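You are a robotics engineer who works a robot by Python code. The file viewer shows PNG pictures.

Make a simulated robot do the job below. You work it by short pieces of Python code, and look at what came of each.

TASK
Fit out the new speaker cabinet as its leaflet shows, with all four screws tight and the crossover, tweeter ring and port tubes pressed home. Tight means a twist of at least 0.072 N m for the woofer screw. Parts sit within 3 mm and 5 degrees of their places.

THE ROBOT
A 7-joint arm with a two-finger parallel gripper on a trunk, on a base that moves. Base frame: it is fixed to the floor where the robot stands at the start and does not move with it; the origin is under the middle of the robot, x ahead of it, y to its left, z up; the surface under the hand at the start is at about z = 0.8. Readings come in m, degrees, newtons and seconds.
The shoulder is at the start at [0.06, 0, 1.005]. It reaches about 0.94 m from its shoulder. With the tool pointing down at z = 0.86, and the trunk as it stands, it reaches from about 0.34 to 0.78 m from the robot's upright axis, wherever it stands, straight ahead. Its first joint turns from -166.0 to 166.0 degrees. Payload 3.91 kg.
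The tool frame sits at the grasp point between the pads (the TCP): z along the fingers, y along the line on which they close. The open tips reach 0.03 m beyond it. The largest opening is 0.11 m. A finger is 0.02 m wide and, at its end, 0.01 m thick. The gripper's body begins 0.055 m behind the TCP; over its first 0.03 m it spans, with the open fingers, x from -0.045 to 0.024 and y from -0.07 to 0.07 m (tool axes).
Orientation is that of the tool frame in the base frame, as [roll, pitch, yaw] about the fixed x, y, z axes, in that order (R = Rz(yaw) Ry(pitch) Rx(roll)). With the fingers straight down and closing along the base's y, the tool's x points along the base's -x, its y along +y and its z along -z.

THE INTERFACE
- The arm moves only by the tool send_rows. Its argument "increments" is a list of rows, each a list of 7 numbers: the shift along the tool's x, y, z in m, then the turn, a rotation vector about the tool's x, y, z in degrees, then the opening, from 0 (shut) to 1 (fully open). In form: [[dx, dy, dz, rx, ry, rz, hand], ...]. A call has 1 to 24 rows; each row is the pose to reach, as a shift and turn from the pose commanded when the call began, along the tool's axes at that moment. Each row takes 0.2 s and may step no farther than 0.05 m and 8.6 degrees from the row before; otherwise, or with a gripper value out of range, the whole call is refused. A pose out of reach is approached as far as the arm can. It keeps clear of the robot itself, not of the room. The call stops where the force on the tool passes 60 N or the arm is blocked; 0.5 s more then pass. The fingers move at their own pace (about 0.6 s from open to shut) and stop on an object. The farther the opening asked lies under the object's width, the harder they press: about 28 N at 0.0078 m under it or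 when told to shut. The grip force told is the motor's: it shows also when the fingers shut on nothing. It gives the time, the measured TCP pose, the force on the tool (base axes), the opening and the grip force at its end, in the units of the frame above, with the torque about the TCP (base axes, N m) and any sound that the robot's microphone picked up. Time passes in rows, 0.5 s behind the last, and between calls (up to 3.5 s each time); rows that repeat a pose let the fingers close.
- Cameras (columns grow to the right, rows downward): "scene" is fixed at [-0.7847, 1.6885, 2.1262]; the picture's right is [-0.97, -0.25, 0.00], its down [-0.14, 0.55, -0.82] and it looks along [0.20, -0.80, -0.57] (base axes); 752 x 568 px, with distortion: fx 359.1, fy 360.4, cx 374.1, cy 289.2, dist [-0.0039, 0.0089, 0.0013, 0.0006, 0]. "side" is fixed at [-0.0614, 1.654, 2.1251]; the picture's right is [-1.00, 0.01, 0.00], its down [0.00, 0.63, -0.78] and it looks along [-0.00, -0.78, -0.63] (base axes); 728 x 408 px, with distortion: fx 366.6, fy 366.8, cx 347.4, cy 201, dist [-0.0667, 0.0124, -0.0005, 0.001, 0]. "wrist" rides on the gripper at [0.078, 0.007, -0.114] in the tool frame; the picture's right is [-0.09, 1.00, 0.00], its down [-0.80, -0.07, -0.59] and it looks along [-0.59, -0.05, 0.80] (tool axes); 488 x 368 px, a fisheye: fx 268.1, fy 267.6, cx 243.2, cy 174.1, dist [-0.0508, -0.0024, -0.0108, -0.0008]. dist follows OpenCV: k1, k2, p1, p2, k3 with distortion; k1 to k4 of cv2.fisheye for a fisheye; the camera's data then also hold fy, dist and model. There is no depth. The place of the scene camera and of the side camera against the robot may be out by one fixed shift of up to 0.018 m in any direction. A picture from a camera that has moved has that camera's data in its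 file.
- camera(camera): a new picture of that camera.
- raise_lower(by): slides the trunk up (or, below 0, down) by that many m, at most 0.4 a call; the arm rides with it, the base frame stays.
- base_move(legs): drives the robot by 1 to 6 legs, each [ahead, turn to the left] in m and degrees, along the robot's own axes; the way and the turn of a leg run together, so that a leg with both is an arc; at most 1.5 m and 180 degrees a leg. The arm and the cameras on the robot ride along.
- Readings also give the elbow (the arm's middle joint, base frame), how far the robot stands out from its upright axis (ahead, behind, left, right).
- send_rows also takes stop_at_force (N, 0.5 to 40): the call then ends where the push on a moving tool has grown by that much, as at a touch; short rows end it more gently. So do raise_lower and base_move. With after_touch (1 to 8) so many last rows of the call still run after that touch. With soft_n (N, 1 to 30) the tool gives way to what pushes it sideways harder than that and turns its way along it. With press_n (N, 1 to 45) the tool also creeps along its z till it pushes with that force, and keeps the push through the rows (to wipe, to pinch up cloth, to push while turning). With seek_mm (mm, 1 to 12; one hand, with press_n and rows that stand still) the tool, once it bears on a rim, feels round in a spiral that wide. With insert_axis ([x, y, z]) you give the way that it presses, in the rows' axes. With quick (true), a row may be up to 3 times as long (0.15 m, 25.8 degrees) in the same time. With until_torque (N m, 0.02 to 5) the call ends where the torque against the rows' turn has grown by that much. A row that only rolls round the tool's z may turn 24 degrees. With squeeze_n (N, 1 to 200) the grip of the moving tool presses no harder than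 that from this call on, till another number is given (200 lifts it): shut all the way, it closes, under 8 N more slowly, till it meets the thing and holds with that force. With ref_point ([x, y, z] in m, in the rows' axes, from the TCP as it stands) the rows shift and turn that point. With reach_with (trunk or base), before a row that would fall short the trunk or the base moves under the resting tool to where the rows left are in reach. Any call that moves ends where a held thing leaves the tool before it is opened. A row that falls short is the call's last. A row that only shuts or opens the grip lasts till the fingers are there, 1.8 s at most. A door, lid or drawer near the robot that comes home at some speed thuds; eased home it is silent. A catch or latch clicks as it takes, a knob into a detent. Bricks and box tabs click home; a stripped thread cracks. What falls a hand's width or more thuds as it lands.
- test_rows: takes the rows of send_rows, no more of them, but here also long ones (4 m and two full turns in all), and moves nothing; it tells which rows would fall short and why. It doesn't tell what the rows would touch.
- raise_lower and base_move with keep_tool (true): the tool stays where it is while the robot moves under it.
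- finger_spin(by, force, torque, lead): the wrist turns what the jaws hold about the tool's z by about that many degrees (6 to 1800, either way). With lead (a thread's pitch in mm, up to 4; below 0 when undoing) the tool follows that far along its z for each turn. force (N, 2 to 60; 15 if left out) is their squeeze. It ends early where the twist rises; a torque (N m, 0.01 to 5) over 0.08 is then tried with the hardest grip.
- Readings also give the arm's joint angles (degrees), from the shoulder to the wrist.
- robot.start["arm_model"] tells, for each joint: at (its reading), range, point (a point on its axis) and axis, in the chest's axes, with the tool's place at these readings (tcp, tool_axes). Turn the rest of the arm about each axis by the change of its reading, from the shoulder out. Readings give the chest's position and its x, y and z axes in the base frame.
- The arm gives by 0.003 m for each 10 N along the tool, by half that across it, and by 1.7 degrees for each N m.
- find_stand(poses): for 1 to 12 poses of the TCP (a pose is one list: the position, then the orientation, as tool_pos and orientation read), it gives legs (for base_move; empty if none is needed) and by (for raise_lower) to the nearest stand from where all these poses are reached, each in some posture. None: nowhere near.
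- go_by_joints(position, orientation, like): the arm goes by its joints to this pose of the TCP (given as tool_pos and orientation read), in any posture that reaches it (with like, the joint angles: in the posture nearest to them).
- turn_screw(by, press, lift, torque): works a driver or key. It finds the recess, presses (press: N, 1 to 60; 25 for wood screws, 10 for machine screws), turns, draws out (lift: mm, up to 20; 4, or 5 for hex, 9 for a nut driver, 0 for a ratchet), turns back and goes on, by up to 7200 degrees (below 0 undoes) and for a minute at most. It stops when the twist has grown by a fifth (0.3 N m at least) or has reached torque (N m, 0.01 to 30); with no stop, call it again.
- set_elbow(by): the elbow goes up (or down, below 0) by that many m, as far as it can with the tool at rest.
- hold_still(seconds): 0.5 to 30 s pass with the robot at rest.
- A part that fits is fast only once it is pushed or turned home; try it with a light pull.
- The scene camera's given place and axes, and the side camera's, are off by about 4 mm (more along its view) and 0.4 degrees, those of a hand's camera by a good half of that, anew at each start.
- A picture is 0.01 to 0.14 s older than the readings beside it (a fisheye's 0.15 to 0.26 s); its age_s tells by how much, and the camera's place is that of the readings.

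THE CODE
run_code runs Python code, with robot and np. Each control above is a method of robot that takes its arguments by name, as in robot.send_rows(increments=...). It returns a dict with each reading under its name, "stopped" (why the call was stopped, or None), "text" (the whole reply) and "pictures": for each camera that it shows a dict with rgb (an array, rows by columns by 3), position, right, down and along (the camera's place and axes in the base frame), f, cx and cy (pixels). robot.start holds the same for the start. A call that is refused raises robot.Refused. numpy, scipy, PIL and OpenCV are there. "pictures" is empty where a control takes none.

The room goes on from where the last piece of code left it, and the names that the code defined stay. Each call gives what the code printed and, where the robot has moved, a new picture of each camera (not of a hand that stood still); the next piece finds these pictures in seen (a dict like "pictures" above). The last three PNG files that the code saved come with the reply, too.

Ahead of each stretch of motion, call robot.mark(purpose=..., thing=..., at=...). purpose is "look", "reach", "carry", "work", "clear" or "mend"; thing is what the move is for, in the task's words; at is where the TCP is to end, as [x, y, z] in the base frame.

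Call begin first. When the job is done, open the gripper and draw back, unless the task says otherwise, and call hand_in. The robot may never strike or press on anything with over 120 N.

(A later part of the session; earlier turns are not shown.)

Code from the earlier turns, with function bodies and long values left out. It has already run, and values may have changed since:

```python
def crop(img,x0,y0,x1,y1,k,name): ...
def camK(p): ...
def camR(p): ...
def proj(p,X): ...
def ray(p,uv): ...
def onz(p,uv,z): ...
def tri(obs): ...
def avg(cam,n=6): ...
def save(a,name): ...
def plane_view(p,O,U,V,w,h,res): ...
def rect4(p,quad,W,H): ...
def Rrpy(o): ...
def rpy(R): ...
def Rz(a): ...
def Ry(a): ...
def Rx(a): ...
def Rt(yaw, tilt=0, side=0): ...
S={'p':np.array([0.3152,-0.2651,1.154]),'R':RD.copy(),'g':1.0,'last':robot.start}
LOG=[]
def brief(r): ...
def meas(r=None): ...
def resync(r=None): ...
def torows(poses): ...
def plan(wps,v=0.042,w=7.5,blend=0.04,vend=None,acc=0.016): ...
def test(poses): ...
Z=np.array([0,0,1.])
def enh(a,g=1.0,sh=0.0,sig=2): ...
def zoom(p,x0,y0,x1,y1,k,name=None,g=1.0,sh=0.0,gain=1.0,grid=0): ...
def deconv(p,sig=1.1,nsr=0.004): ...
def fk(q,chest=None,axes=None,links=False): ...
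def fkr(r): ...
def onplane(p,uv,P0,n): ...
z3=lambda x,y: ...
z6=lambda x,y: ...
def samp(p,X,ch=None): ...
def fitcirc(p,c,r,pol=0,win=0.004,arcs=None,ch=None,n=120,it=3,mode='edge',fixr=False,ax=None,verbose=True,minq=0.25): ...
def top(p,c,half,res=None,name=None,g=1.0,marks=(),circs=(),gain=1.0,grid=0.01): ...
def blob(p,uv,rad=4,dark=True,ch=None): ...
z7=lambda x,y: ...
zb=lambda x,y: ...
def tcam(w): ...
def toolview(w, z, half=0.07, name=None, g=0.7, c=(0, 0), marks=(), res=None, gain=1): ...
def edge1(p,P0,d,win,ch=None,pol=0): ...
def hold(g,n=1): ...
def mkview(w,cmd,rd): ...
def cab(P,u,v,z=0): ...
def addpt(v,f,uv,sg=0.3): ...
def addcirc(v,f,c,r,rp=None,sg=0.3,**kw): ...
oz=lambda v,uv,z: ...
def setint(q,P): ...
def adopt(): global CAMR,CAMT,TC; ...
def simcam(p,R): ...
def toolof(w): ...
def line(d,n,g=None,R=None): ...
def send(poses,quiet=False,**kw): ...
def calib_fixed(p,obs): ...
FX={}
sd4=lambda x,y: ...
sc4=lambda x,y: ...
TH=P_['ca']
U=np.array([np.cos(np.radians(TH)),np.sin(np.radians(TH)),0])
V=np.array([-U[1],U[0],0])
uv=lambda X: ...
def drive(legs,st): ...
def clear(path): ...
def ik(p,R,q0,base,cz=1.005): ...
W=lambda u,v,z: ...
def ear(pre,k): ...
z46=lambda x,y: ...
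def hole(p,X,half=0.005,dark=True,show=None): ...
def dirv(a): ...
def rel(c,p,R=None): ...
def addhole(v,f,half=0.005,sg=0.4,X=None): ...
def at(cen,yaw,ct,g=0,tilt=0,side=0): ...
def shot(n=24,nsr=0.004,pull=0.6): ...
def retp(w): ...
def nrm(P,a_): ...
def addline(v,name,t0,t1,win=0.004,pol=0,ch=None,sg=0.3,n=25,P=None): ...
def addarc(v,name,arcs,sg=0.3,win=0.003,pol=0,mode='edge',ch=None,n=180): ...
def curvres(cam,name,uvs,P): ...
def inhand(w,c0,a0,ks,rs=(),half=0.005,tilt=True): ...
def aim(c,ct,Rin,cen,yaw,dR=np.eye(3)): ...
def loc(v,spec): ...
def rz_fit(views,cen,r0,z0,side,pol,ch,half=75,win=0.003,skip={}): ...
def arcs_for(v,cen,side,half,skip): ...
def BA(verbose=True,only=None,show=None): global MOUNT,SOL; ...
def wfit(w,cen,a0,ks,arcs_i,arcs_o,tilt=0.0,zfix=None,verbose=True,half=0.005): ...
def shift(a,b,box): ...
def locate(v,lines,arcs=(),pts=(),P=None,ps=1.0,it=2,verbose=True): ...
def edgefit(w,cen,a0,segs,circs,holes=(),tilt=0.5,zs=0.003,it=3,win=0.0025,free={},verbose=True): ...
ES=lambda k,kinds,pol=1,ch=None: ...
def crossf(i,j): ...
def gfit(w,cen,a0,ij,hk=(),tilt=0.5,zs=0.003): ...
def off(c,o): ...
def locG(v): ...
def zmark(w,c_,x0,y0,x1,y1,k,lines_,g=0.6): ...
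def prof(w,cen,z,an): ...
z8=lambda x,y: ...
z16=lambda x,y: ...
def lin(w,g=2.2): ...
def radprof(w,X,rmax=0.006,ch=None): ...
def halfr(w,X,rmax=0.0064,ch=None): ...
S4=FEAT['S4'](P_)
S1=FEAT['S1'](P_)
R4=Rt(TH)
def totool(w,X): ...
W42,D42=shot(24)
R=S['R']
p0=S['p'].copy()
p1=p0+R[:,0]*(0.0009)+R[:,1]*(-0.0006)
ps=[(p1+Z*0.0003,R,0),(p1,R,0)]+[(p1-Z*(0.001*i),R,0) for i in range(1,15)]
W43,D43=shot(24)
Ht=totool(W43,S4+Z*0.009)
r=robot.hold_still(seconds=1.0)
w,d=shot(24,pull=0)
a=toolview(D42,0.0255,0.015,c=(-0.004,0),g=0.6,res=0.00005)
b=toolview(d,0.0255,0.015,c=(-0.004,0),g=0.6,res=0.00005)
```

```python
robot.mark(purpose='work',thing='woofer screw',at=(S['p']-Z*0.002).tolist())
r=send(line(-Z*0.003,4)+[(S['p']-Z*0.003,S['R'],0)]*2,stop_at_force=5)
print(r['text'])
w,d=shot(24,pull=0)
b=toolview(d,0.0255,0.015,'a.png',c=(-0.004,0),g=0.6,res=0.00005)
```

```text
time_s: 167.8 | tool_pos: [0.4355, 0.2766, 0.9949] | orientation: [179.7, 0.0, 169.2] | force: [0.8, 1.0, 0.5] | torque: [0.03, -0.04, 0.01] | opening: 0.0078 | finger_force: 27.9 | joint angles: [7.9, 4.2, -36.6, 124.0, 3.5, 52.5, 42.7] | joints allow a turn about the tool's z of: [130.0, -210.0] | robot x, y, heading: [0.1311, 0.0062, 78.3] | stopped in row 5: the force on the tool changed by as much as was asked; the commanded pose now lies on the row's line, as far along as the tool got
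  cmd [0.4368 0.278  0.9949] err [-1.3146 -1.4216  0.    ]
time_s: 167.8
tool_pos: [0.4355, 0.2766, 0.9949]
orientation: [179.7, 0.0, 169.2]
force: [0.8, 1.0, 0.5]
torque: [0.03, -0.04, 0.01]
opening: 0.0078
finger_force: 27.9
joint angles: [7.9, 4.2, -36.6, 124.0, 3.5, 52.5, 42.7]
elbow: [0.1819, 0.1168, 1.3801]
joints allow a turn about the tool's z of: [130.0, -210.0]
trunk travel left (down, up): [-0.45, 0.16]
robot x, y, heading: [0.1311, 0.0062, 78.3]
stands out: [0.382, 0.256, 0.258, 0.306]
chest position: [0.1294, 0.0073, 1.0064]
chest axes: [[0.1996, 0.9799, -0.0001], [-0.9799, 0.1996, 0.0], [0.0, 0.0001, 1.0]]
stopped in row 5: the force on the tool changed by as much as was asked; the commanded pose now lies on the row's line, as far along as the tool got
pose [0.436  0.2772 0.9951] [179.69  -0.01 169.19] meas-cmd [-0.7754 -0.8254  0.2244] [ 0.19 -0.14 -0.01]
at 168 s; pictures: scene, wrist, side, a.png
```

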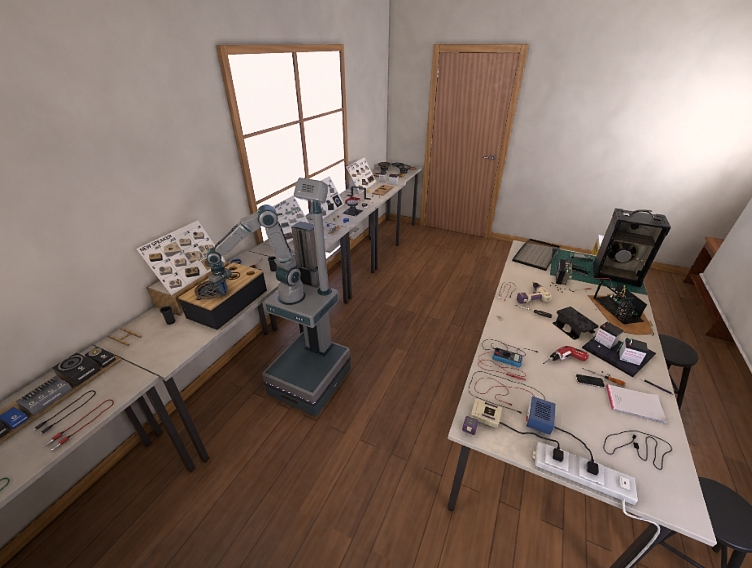

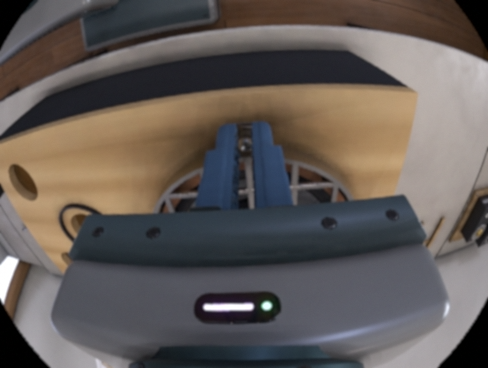

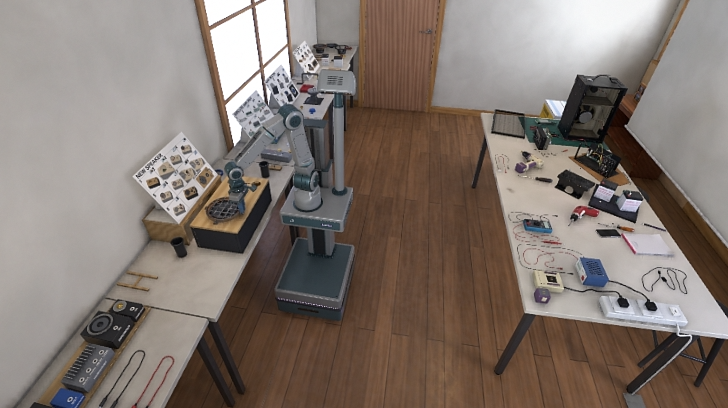

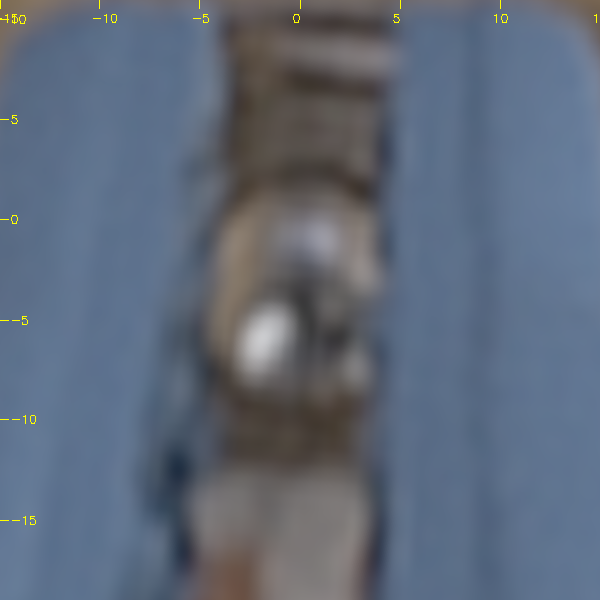

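```python
robot.mark(purpose='clear',thing='woofer screw',at=(S['p']+Z*0.03).tolist())
p0=S['p'].copy(); R=S['R']
ps=[(p0,R,0.19),(p0+Z*0.004,R,0.19),(p0+Z*0.014,R,0.19),(p0+Z*0.024,R,0.19),(p0+Z*0.03,R,0.19)]
r=send(ps)
W44,D44=shot(24,pull=0)
Ht=totool(W44,S4+Z*0.009); print(Ht)
toolview(D44,Ht[2]-0.011,0.02,'a.png',c=(-0.005,0),g=0.6,marks=[Ht,Ht-[0,0,0.011]])
```

```text
time_s: 169.4 | tool_pos: [0.4353, 0.2762, 1.0253] | orientation: [179.7, 0.0, 169.2] | force: [-0.6, 0.4, -0.7] | torque: [-0.01, 0.0, -0.02] | opening: 0.0207 | finger_force: 0.1 | joint angles: [7.3, 1.3, -36.3, 121.1, 1.2, 57.5, 45.1] | joints allow a turn about the tool's z of: [120.0, -210.0] | robot x, y, heading: [0.1311, 0.0062, 78.3]
  cmd [0.4368 0.278  1.0249] err [-1.5146 -1.8216  0.4   ]
pose [0.436  0.2765 1.0252] [179.68   0.09 169.18] meas-cmd [-0.84   -1.5047  0.2988] [ 0.18 -0.23 -0.02]
[-0.0054  0.0006  0.0651]
at 169 s; pictures: scene, wrist, side, a.png
```

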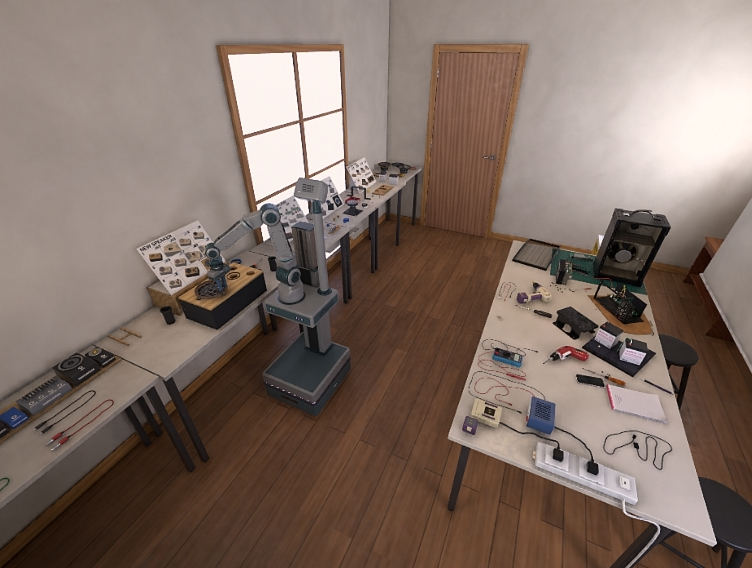

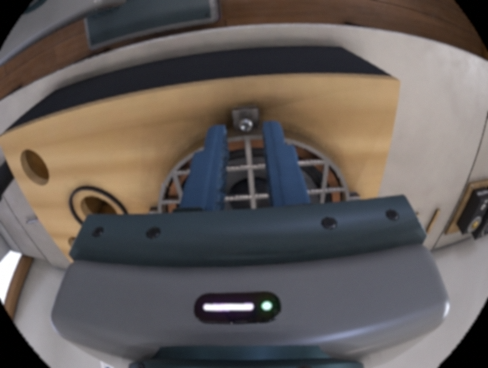

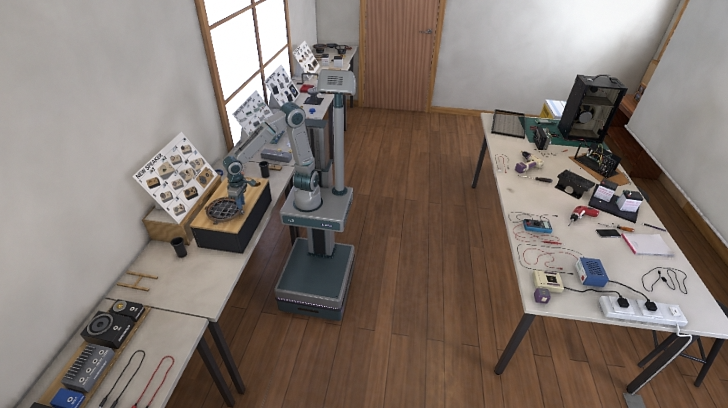

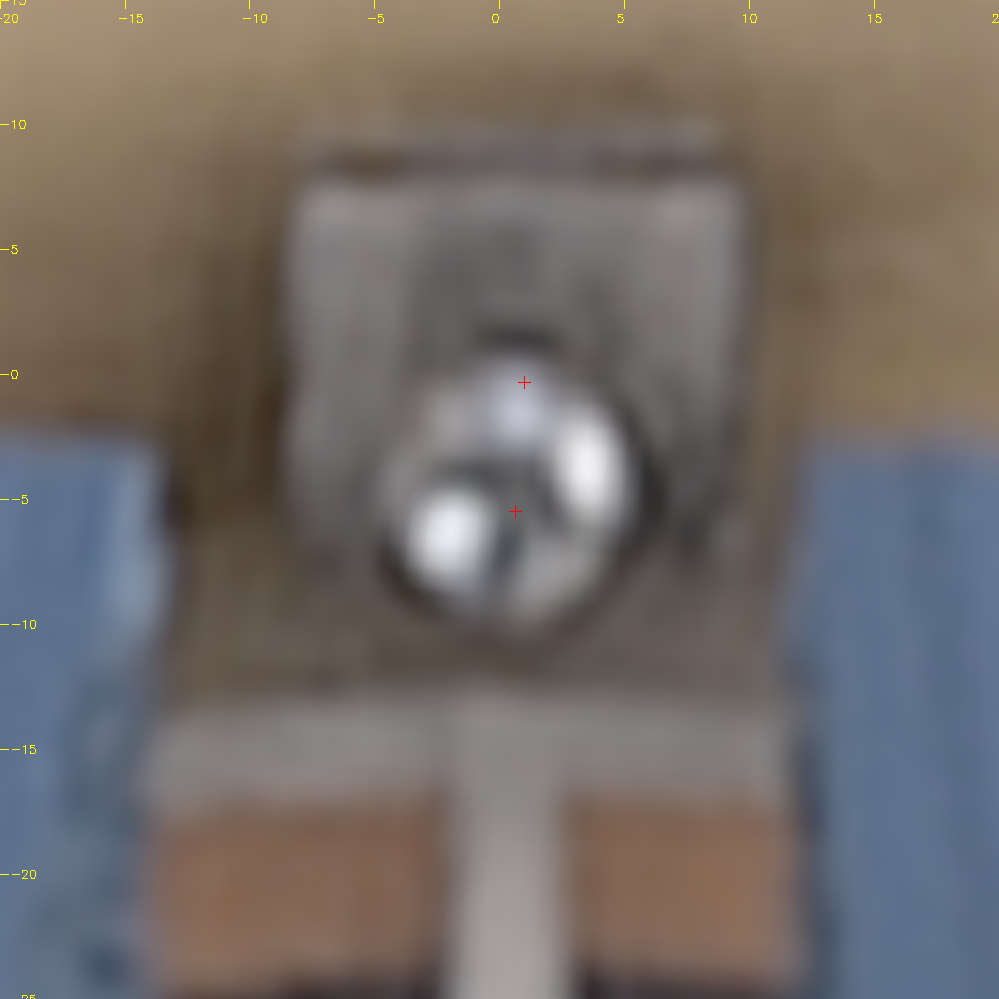

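```python
PK1=np.array([0.3549,-0.3305,0.850])
def pk(i): return PK1+U*0.030*i
def goblock(i,first):
    t=pk(i)+Z*0.016
    wps=first+[((0.50,0.0,1.06),None),((0.44,-0.2,1.04),R4),(t+[0.004,0.004,0.085],R4),(t+Z*0.03,R4),(t,R4)]
    return t,wps
t,wps=goblock(1,[((0.465,0.21,1.055),R4)])
ps=plan(wps); ps+=[ps[-1]]
test(ps)
robot.mark(purpose='reach',thing='woofer screw',at=pk(1).tolist())
r=send(ps)
W45,D45=shot(24)
zt=W45['tp'][2]-0.8255
toolview(D45,zt,0.02,'a.png',c=(-0.005,0),g=0.6,marks=[(-0.0054,0,zt)])
```

```text
21 rows: every row is in reach
time_s: 173.9 | tool_pos: [0.3844, -0.3378, 0.862] | orientation: [179.7, 0.0, 169.2] | force: [-0.1, 0.0, -0.6] | torque: [0.01, -0.01, 0.01] | opening: 0.0207 | finger_force: 0.1 | joint angles: [100.8, 39.9, -48.4, 110.9, 40.4, 48.2, -82.0] | joints allow a turn about the tool's z of: [280.0, -120.0] | robot x, y, heading: [0.1311, 0.0062, 78.3]
  cmd [ 0.3844 -0.3361  0.866 ] err [ 0.0246 -1.7142 -4.    ]
pose [ 0.3853 -0.3379  0.8618] [179.67   0.01 169.17] meas-cmd [ 0.9433 -1.8511 -4.1594] [ 0.33 -0.07 -0.1 ]
at 174 s; pictures: scene, wrist, side, a.png
```

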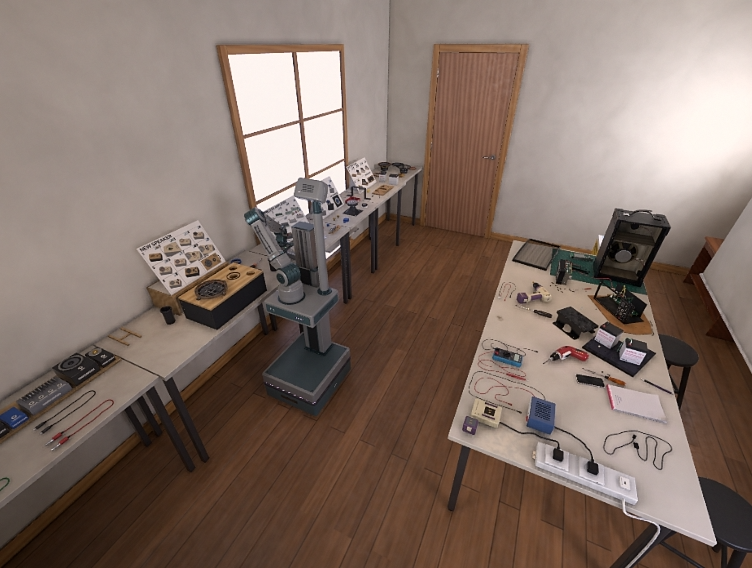

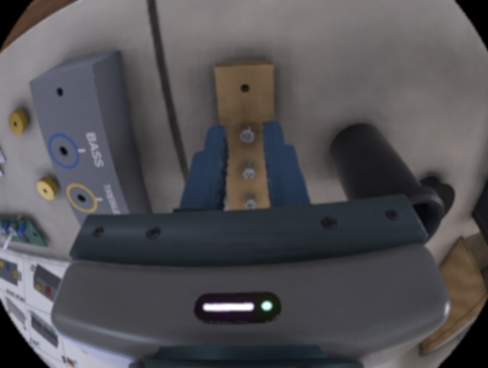

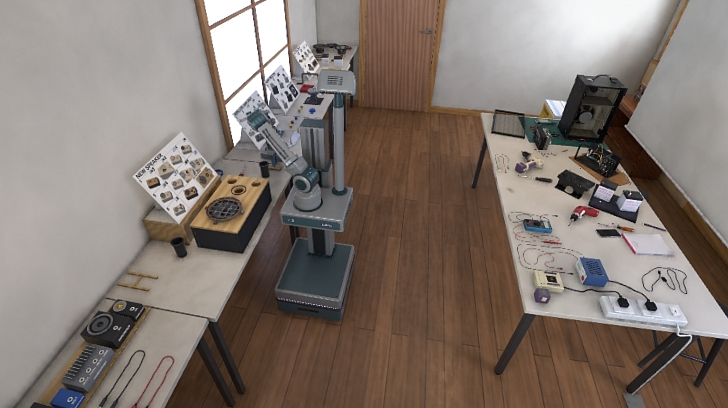

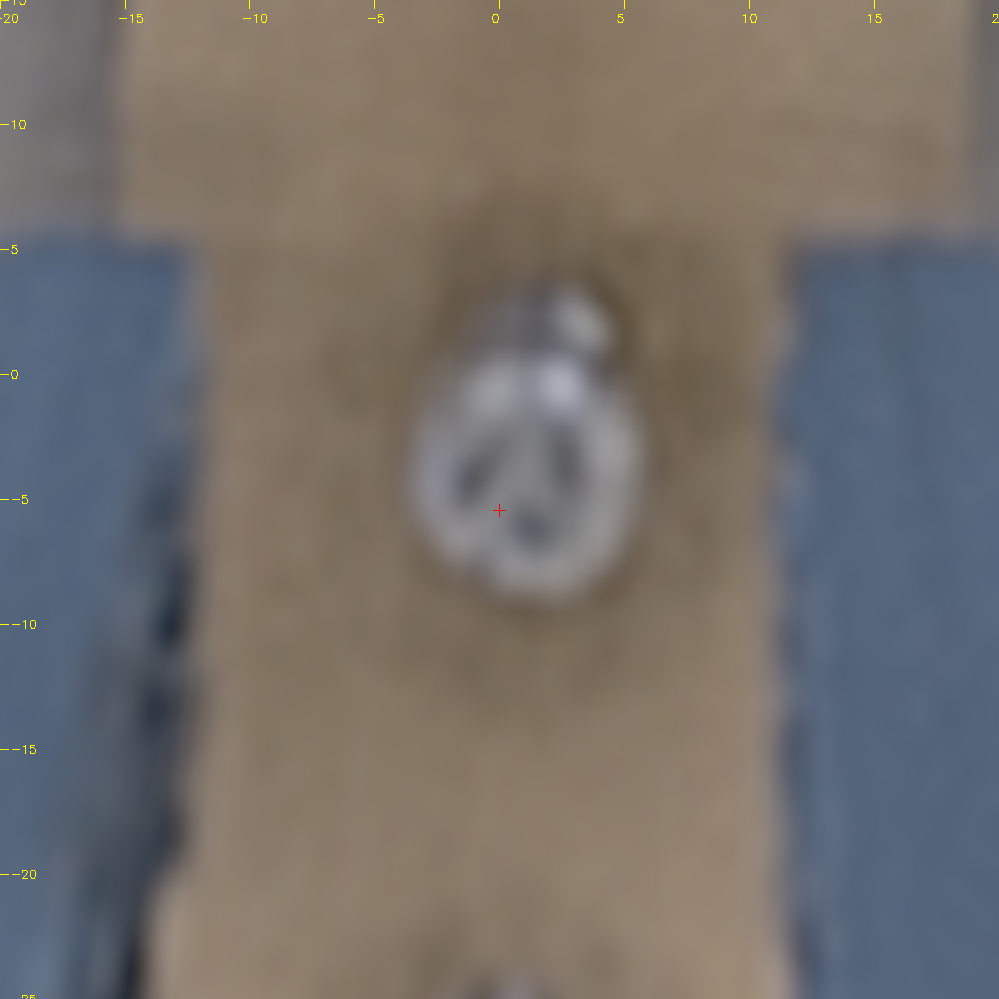

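```python
S['p']=W45['tp'].copy()
R=S['R']; p1=S['p']+R[:,0]*0.0008+R[:,1]*0.001; p1[2]=0.8492
def pick_screw(p1,R):
    p0=S['p'].copy(); g=S['g']
    a=p1.copy(); a[2]=(p0[2]+p1[2])/2
    ps=[(a,R,g),(p1,R,g),(p1,R,g),(p1,R,0),(p1,R,0)]
    r=send(ps)
    print('grip',r['opening'],r['force'])
    return r
r=pick_screw(p1,R)
w,d=shot(24,pull=0)
toolview(d,0.0255,0.015,'a.png',c=(-0.004,0),g=0.6,res=0.00005);
```

```text
time_s: 175.3 | tool_pos: [0.3856, -0.3358, 0.8505] | orientation: [179.7, 0.0, 169.3] | force: [0.6, -0.1, 0.6] | mean force: [0.12, -0.13, 0.11] | torque: [-0.01, 0.02, 0.03] | opening: 0.0077 | finger_force: 28.1 | joint angles: [101.5, 40.6, -47.2, 111.7, 41.5, 46.6, -83.0] | joints allow a turn about the tool's z of: [280.0, -120.0] | robot x, y, heading: [0.1311, 0.0062, 78.3]
  cmd [ 0.3847 -0.3368  0.8492] err [0.8805 1.0052 1.3   ]
grip 0.0077 [0.6, -0.1, 0.6]
pose [ 0.3854 -0.3358  0.8506] [179.71   0.05 169.26] meas-cmd [0.6827 1.0039 1.4051] [ 0.17 -0.08  0.02]
at 175 s; pictures: scene, wrist, side, a.png
```

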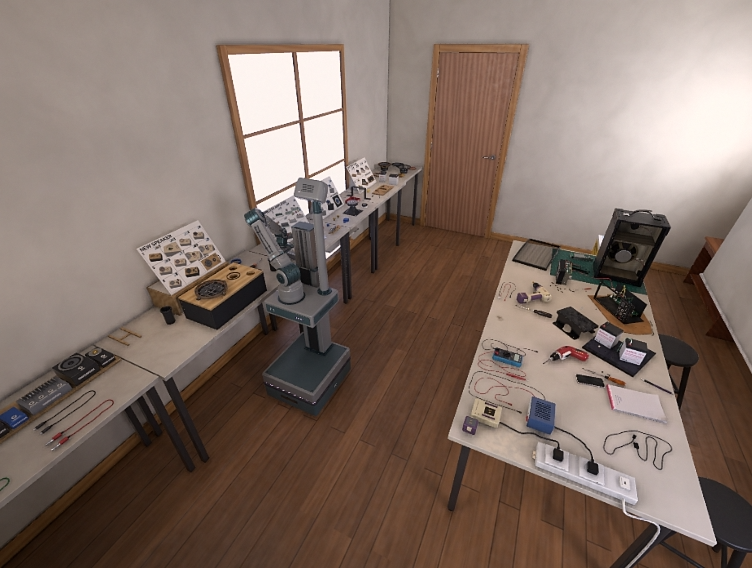

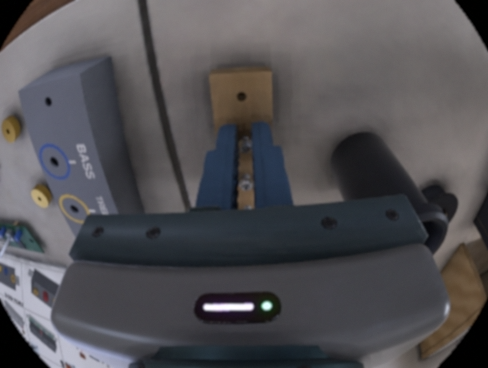

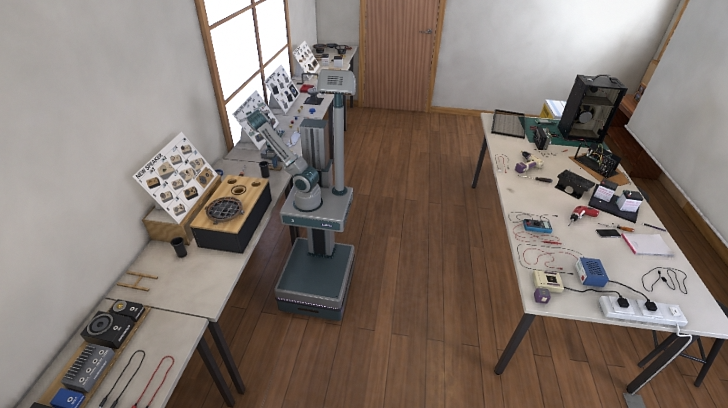

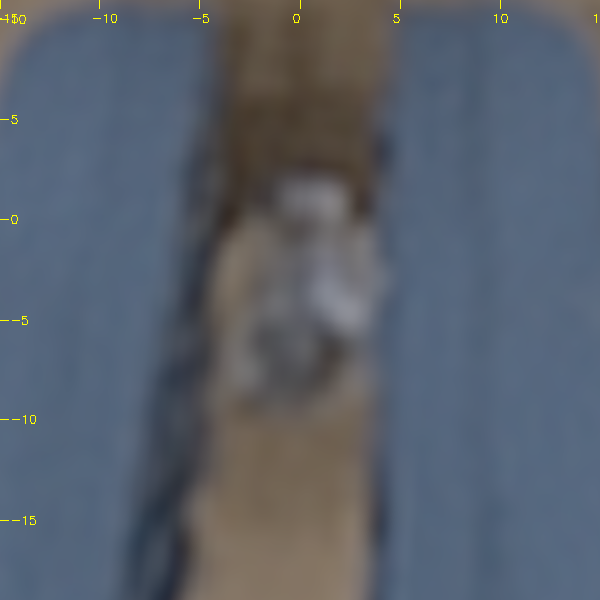

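```python
S['p']=S['p']+0.6*(w['tp']-S['p'])
R1=Rt(TH+90)
def over(X,R,h=0.005,sx=-0.0055,sy=0.0): return X+Z*(0.009+0.046+h)-R[:,0]*sx-R[:,1]*sy
tgt=over(S1,R1)
p0=S['p'].copy(); R0=S['R']
lift=[(p0+Z*h,R0,0) for h in (0.004,0.012,0.024)]
S_=dict(S); S['p']=lift[-1][0]
ps=plan([(p0+Z*0.09,R0),((0.45,-0.2,1.05),Rt(TH+25)),((0.50,0.0,1.07),Rt(TH+65)),(tgt+Z*0.045-V*0.015,R1),(tgt+Z*0.02,R1),(tgt,R1)])
S['p']=p0
ps=lift+ps+[ps[-1]]*2
test(ps)
robot.mark(purpose='carry',thing='woofer screw',at=tgt.tolist())
r=send(ps)
W46,D46=shot(24)
Ht=totool(W46,S1+Z*0.009); print(Ht)
toolview(D46,Ht[2],0.016,'a.png',c=(-0.007,0),g=0.6,marks=[Ht])
toolview(D46,Ht[2]-0.011,0.11,'b.png',c=(-0.03,0),g=0.7);
```

```text
23 rows: every row is in reach
time_s: 180.0 | tool_pos: [0.5128, 0.1625, 1.0127] | orientation: [179.9, 0.3, -100.8] | force: [0.3, 0.3, -0.3] | mean force: [0.66, 0.34, -0.9] | torque: [0.0, 0.01, 0.01] | opening: 0.0077 | finger_force: 28.3 | joint angles: [31.4, 6.2, -35.0, 118.5, 4.6, 56.5, -69.4] | joints allow a turn about the tool's z of: [300.0, -100.0] | robot x, y, heading: [0.1311, 0.0062, 78.3]
  cmd [0.5151 0.1613 1.0112] err [-2.3463  1.2224  1.5478]
pose [0.5134 0.1622 1.0129] [ 179.94    0.29 -100.89] meas-cmd [-1.7831  0.9678  1.7338] [ 0.3   0.01 -0.16]
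[-0.0046 -0.002   0.0528]
at 180 s; pictures: scene, wrist, side, a.png, b.png
```

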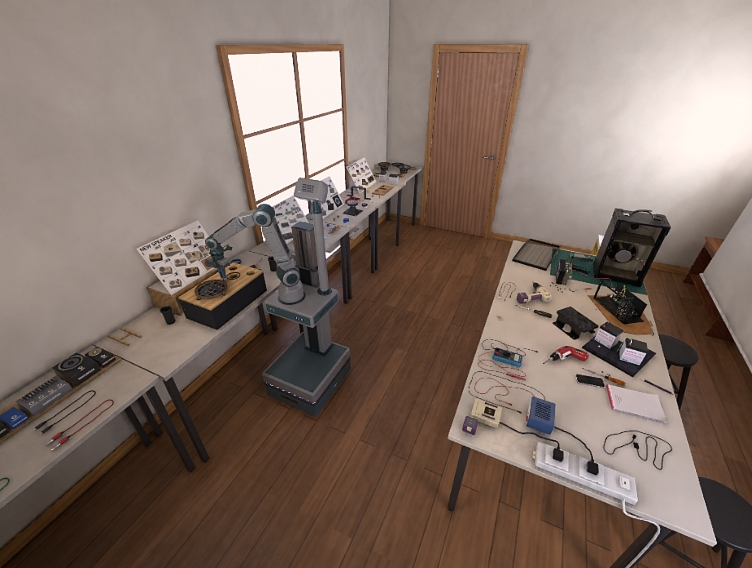

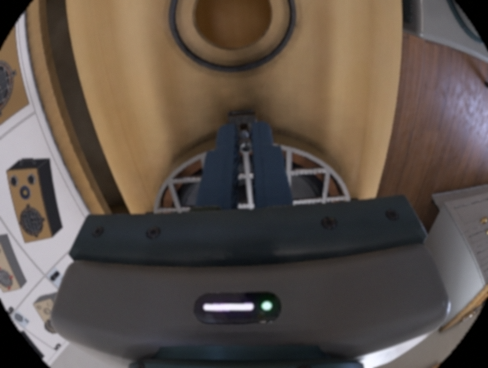

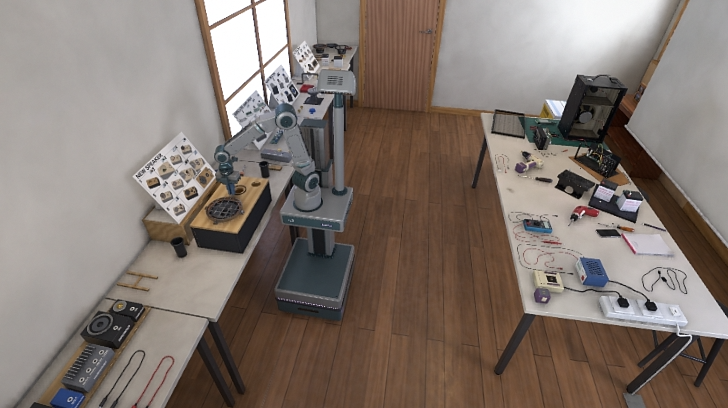

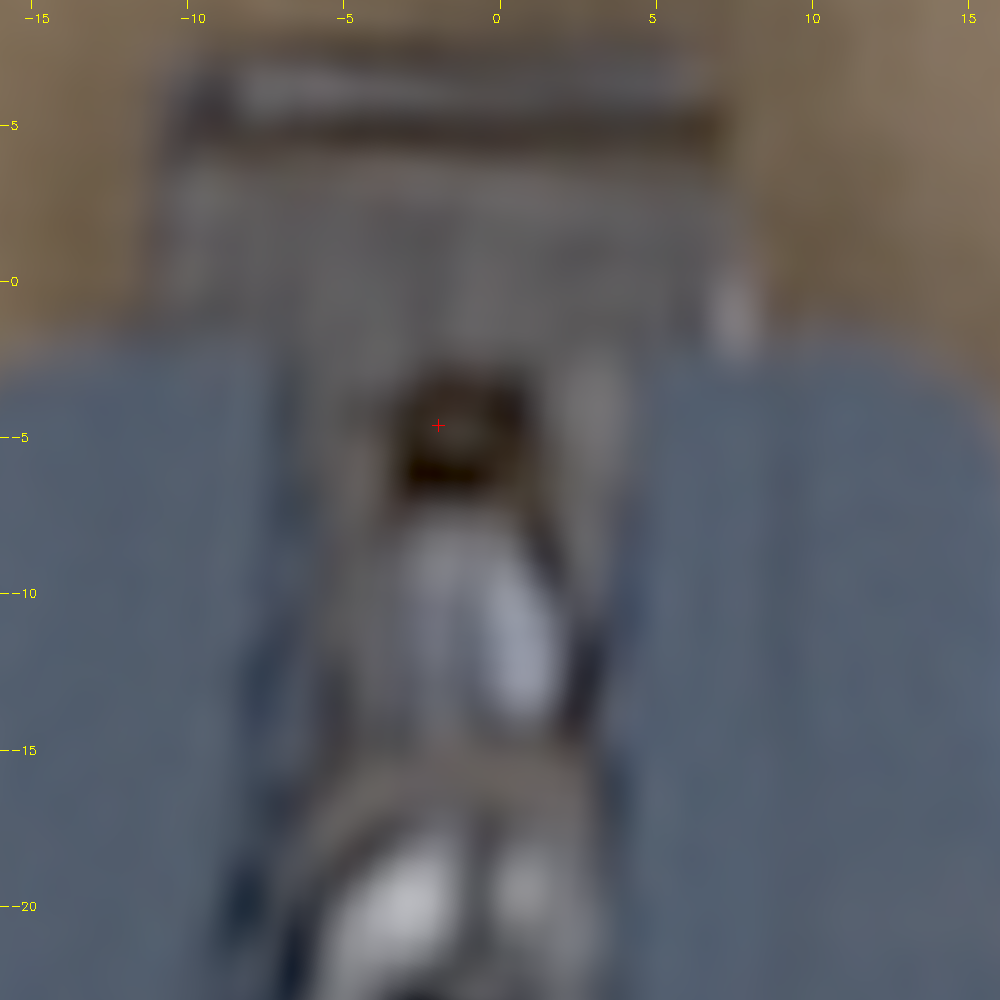

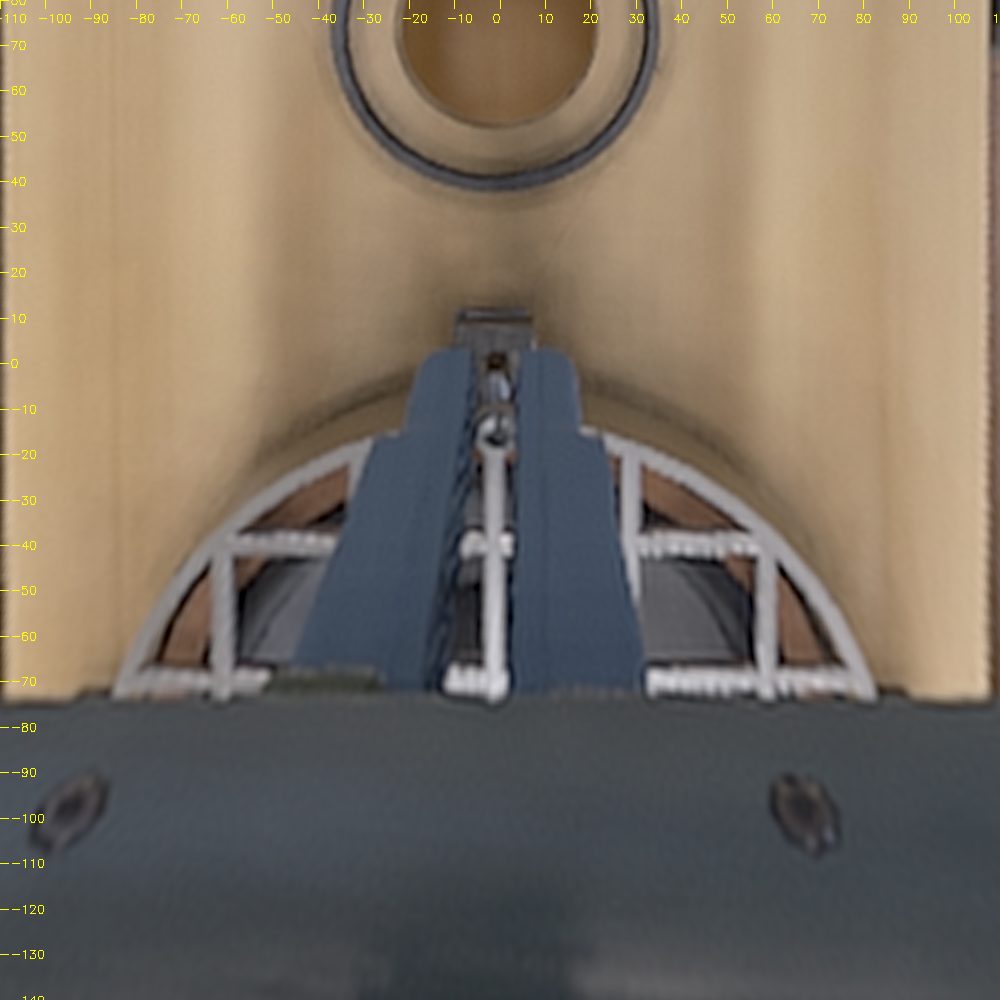

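```python
def lower_screw(w,dx,dy,zend=0.9925,f=4):
    R=S['R']; p0=S['p'].copy(); p1=p0+R[:,0]*dx+R[:,1]*dy
    dz=w['tp'][2]-zend
    hs=[0.0015,0.003]+list(np.arange(0.0042,dz+0.0012,0.0012))
    ps=[(p1-Z*h,R,0) for h in hs]
    robot.mark(purpose='carry',thing='woofer screw',at=ps[-1][0].tolist())
    r=send(ps,stop_at_force=f)
    return r
r=lower_screw(W46,0.0008,-0.0007)
W47,D47=shot(24)
Ht=totool(W47,S1+Z*0.009); print(Ht)
toolview(D47,Ht[2],0.016,'a.png',c=(-0.007,0),g=0.6,marks=[Ht]);
```

```text
time_s: 184.1 | tool_pos: [0.5159, 0.1611, 0.9943] | orientation: [-179.9, 0.4, -100.9] | force: [2.2, -0.5, -0.3] | torque: [0.0, -0.03, -0.04] | opening: 0.0076 | finger_force: 28.2 | joint angles: [32.1, 7.8, -34.9, 120.1, 5.9, 53.4, -70.8] | joints allow a turn about the tool's z of: [300.0, -100.0] | robot x, y, heading: [0.1311, 0.0062, 78.3] | stopped in row 17: the force on the tool changed by as much as was asked; the commanded pose now lies on the row's line, as far along as the tool got
  cmd [0.5146 0.1609 0.9943] err [1.2855 0.1586 0.    ]
pose [0.515  0.1598 0.9947] [-179.89    0.34 -100.91] meas-cmd [ 0.3412 -1.1124  0.3917] [ 0.22 -0.17 -0.13]
[-0.0068  0.0002  0.0346]
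at 184 s; pictures: scene, wrist, side, a.png
```

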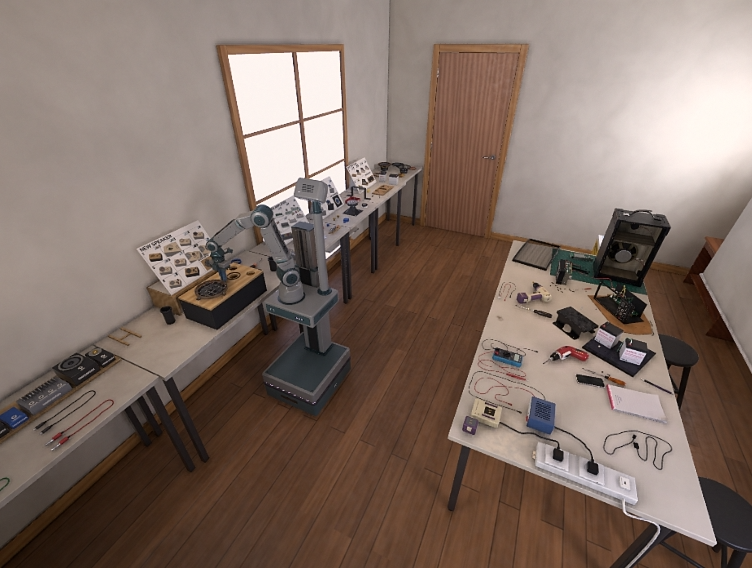

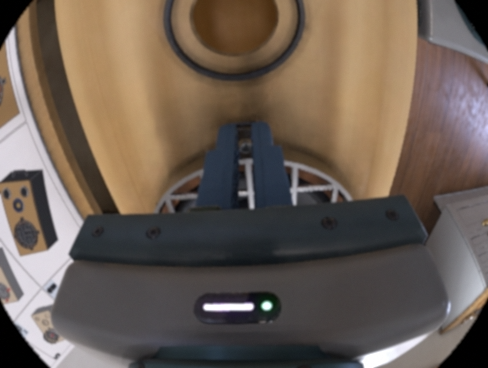

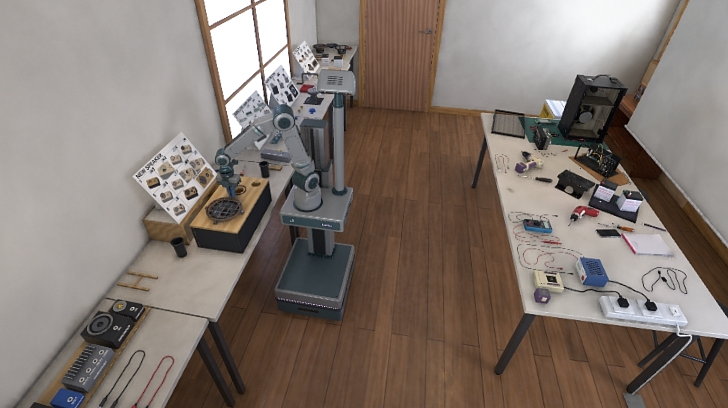

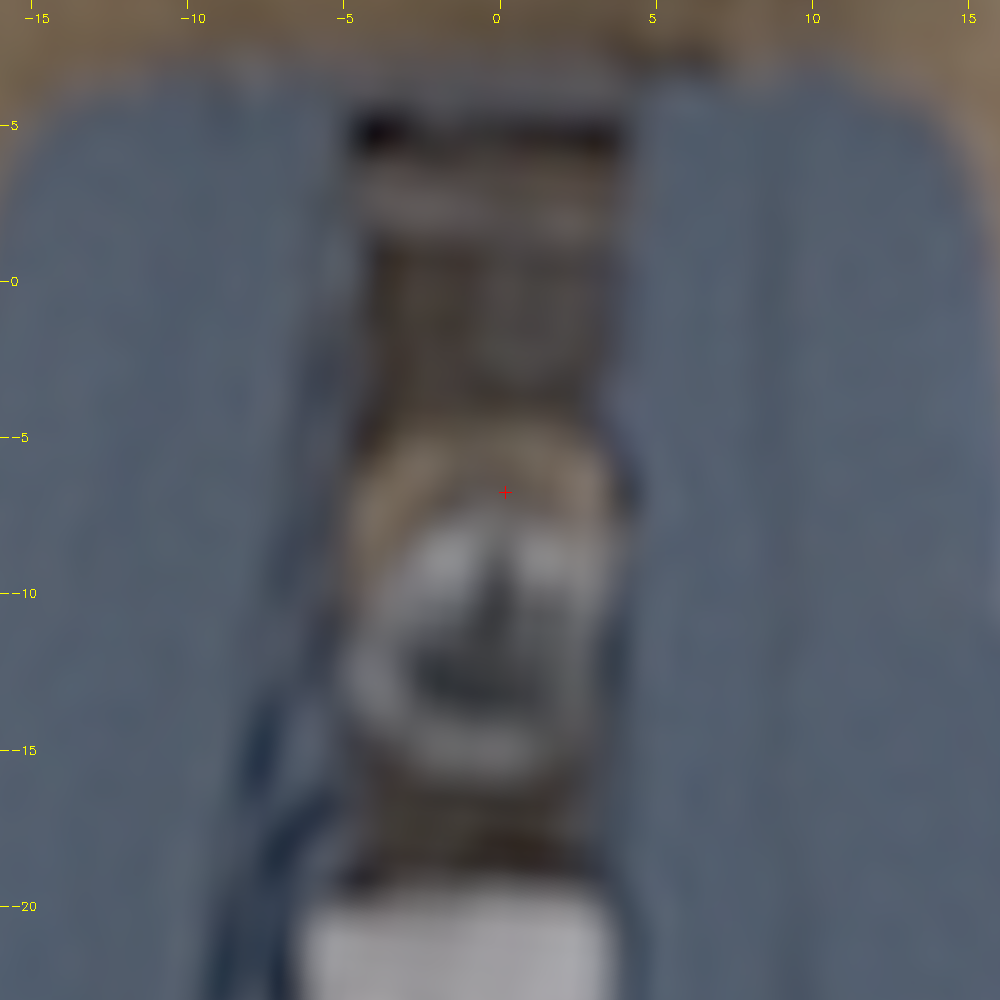

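```python
def release_and_block(i,first,second):
    p0=S['p'].copy(); R=S['R']
    robot.mark(purpose='clear',thing='woofer screw',at=(p0+Z*0.03).tolist())
    pre=[(p0,R,0.19),(p0+Z*0.004,R,0.19),(p0+Z*0.016,R,0.19),(p0+Z*0.032,R,0.19)]
    r=send(pre,quiet=True)
    t=pk(i)+Z*0.016+np.array([0.0005,-0.0003,0])
    wps=first+[((0.45,-0.2,1.04),second),(t+[0.004,0.004,0.085],R4),(t+Z*0.03,R4),(t,R4)]
    ps=plan(wps); ps+=[ps[-1]]*2
    return ps
ps=release_and_block(2,[((0.515,0.13,1.06),Rt(TH+80)),((0.50,0.0,1.065),Rt(TH+60))],Rt(TH+22))
w,d=shot(12,pull=0.5); Ht=totool(w,S1+Z*0.009)
toolview(d,Ht[2]-0.011,0.02,'b.png',c=(-0.005,0),g=0.6,marks=[Ht,Ht-[0,0,0.011]],res=0.00007)
robot.mark(purpose='reach',thing='woofer screw',at=pk(2).tolist())
r=send(ps)
W48,D48=shot(24,pull=0.8)
zt=W48['tp'][2]-0.8255
toolview(D48,zt,0.02,'a.png',c=(-0.005,0),g=0.6,marks=[(-0.0054,0,zt)]);
```

```text
pose [0.5136 0.1595 1.027 ] [-179.83    0.37 -100.89] meas-cmd [-1.2068 -0.7468  0.4569] [ 0.18 -0.19 -0.07]
time_s: 189.5 | tool_pos: [0.4137, -0.341, 0.8663] | orientation: [180.0, -0.1, 169.5] | force: [0.4, -0.3, -0.4] | mean force: [0.22, -0.36, -0.52] | torque: [-0.01, -0.02, 0.01] | opening: 0.0206 | finger_force: 0.0 | joint angles: [98.9, 41.6, -48.6, 107.0, 40.2, 50.4, -78.5] | joints allow a turn about the tool's z of: [270.0, -130.0] | robot x, y, heading: [0.1311, 0.0062, 78.3]
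  cmd [ 0.4144 -0.342   0.866 ] err [-0.6508  0.9717  0.3   ]
pose [ 0.4148 -0.3416  0.867 ] [179.98  -0.04 169.44] meas-cmd [0.4647 0.4107 0.9677] [0.03 0.03 0.17]
at 190 s; pictures: scene, wrist, side, b.png, a.png
```

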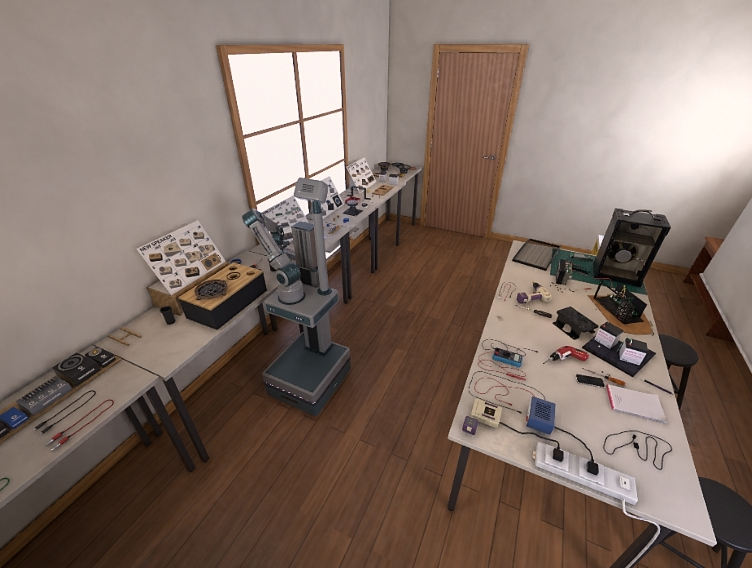

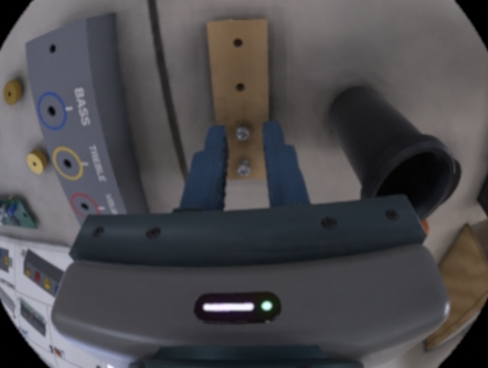

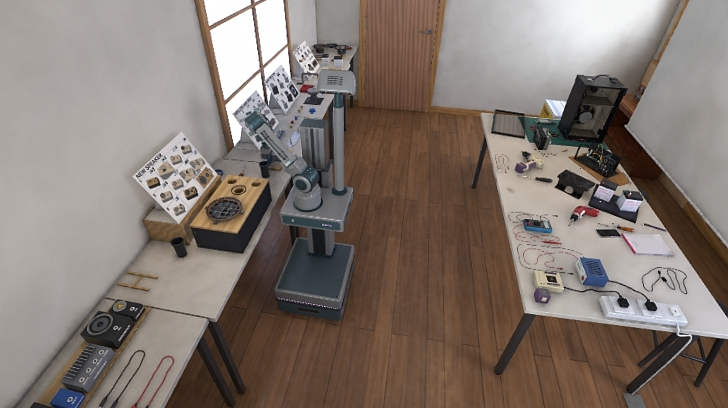

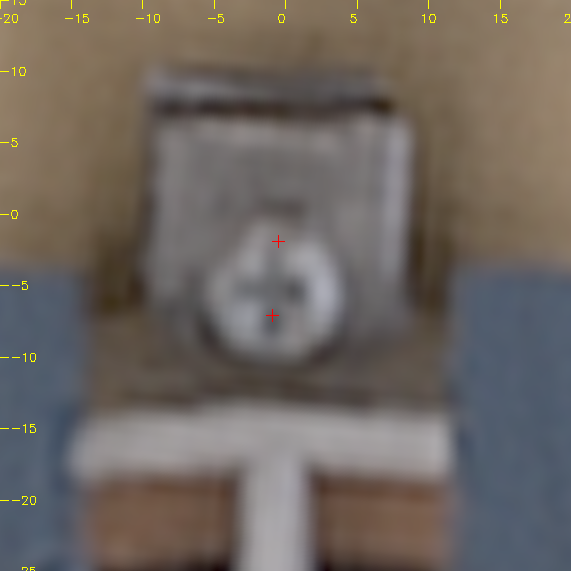

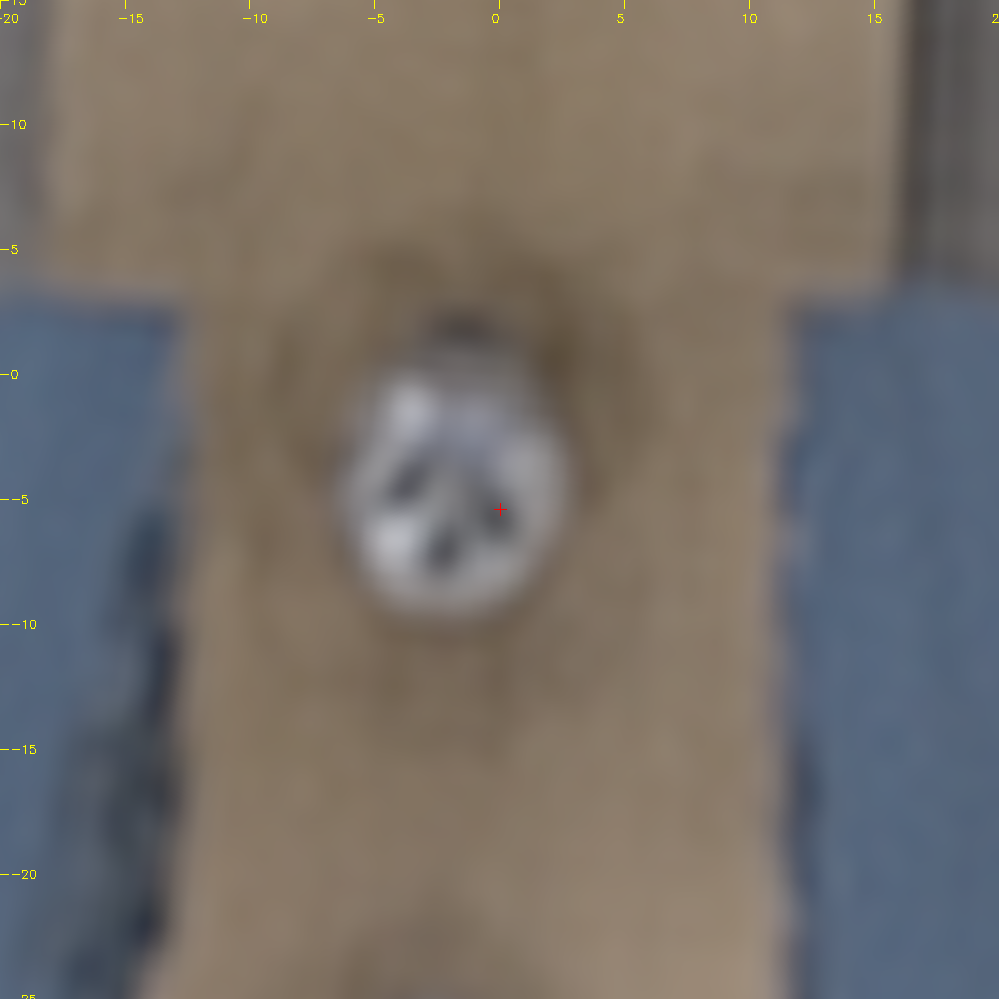

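```python
print(FX.keys())
X,e=tri([(FX['side'],(181.3,132)),(FX['scene'],(198.3,220))]); print(X,uv(X),e)
R=S['R']; p1=S['p']+R[:,0]*0.0001+R[:,1]*(-0.0016); p1[2]=0.8492
r=pick_screw(p1,R)
w,d=shot(24,pull=0.6)
toolview(d,0.0255,0.015,'a.png',c=(-0.004,0),g=0.6,res=0.00005);
```

```text
dict_keys(['scene', 'side'])
[ 0.8088 -0.1048  1.1948] [0.8142 0.0476] [[-0.0, -0.3], [-0.0, 0.3]]
time_s: 191.4 | tool_pos: [0.4131, -0.343, 0.8486] | orientation: [-179.9, -0.1, 169.6] | force: [-0.4, -0.3, 0.4] | mean force: [0.08, -0.04, -0.07] | torque: [-0.01, -0.03, -0.02] | opening: 0.0082 | finger_force: 28.2 | joint angles: [100.2, 43.1, -46.9, 107.3, 41.6, 48.6, -79.7] | joints allow a turn about the tool's z of: [270.0, -130.0] | robot x, y, heading: [0.1311, 0.0062, 78.3]
  cmd [ 0.4143 -0.3432  0.8492] err [-1.2282  0.197  -0.6   ]
grip 0.0082 [-0.4, -0.3, 0.4]
pose [ 0.4144 -0.3424  0.8488] [-180.     -0.09  169.56] meas-cmd [ 0.1182  0.8025 -0.3546] [0.   0.07 0.23]
at 191 s; pictures: scene, wrist, side, a.png
```

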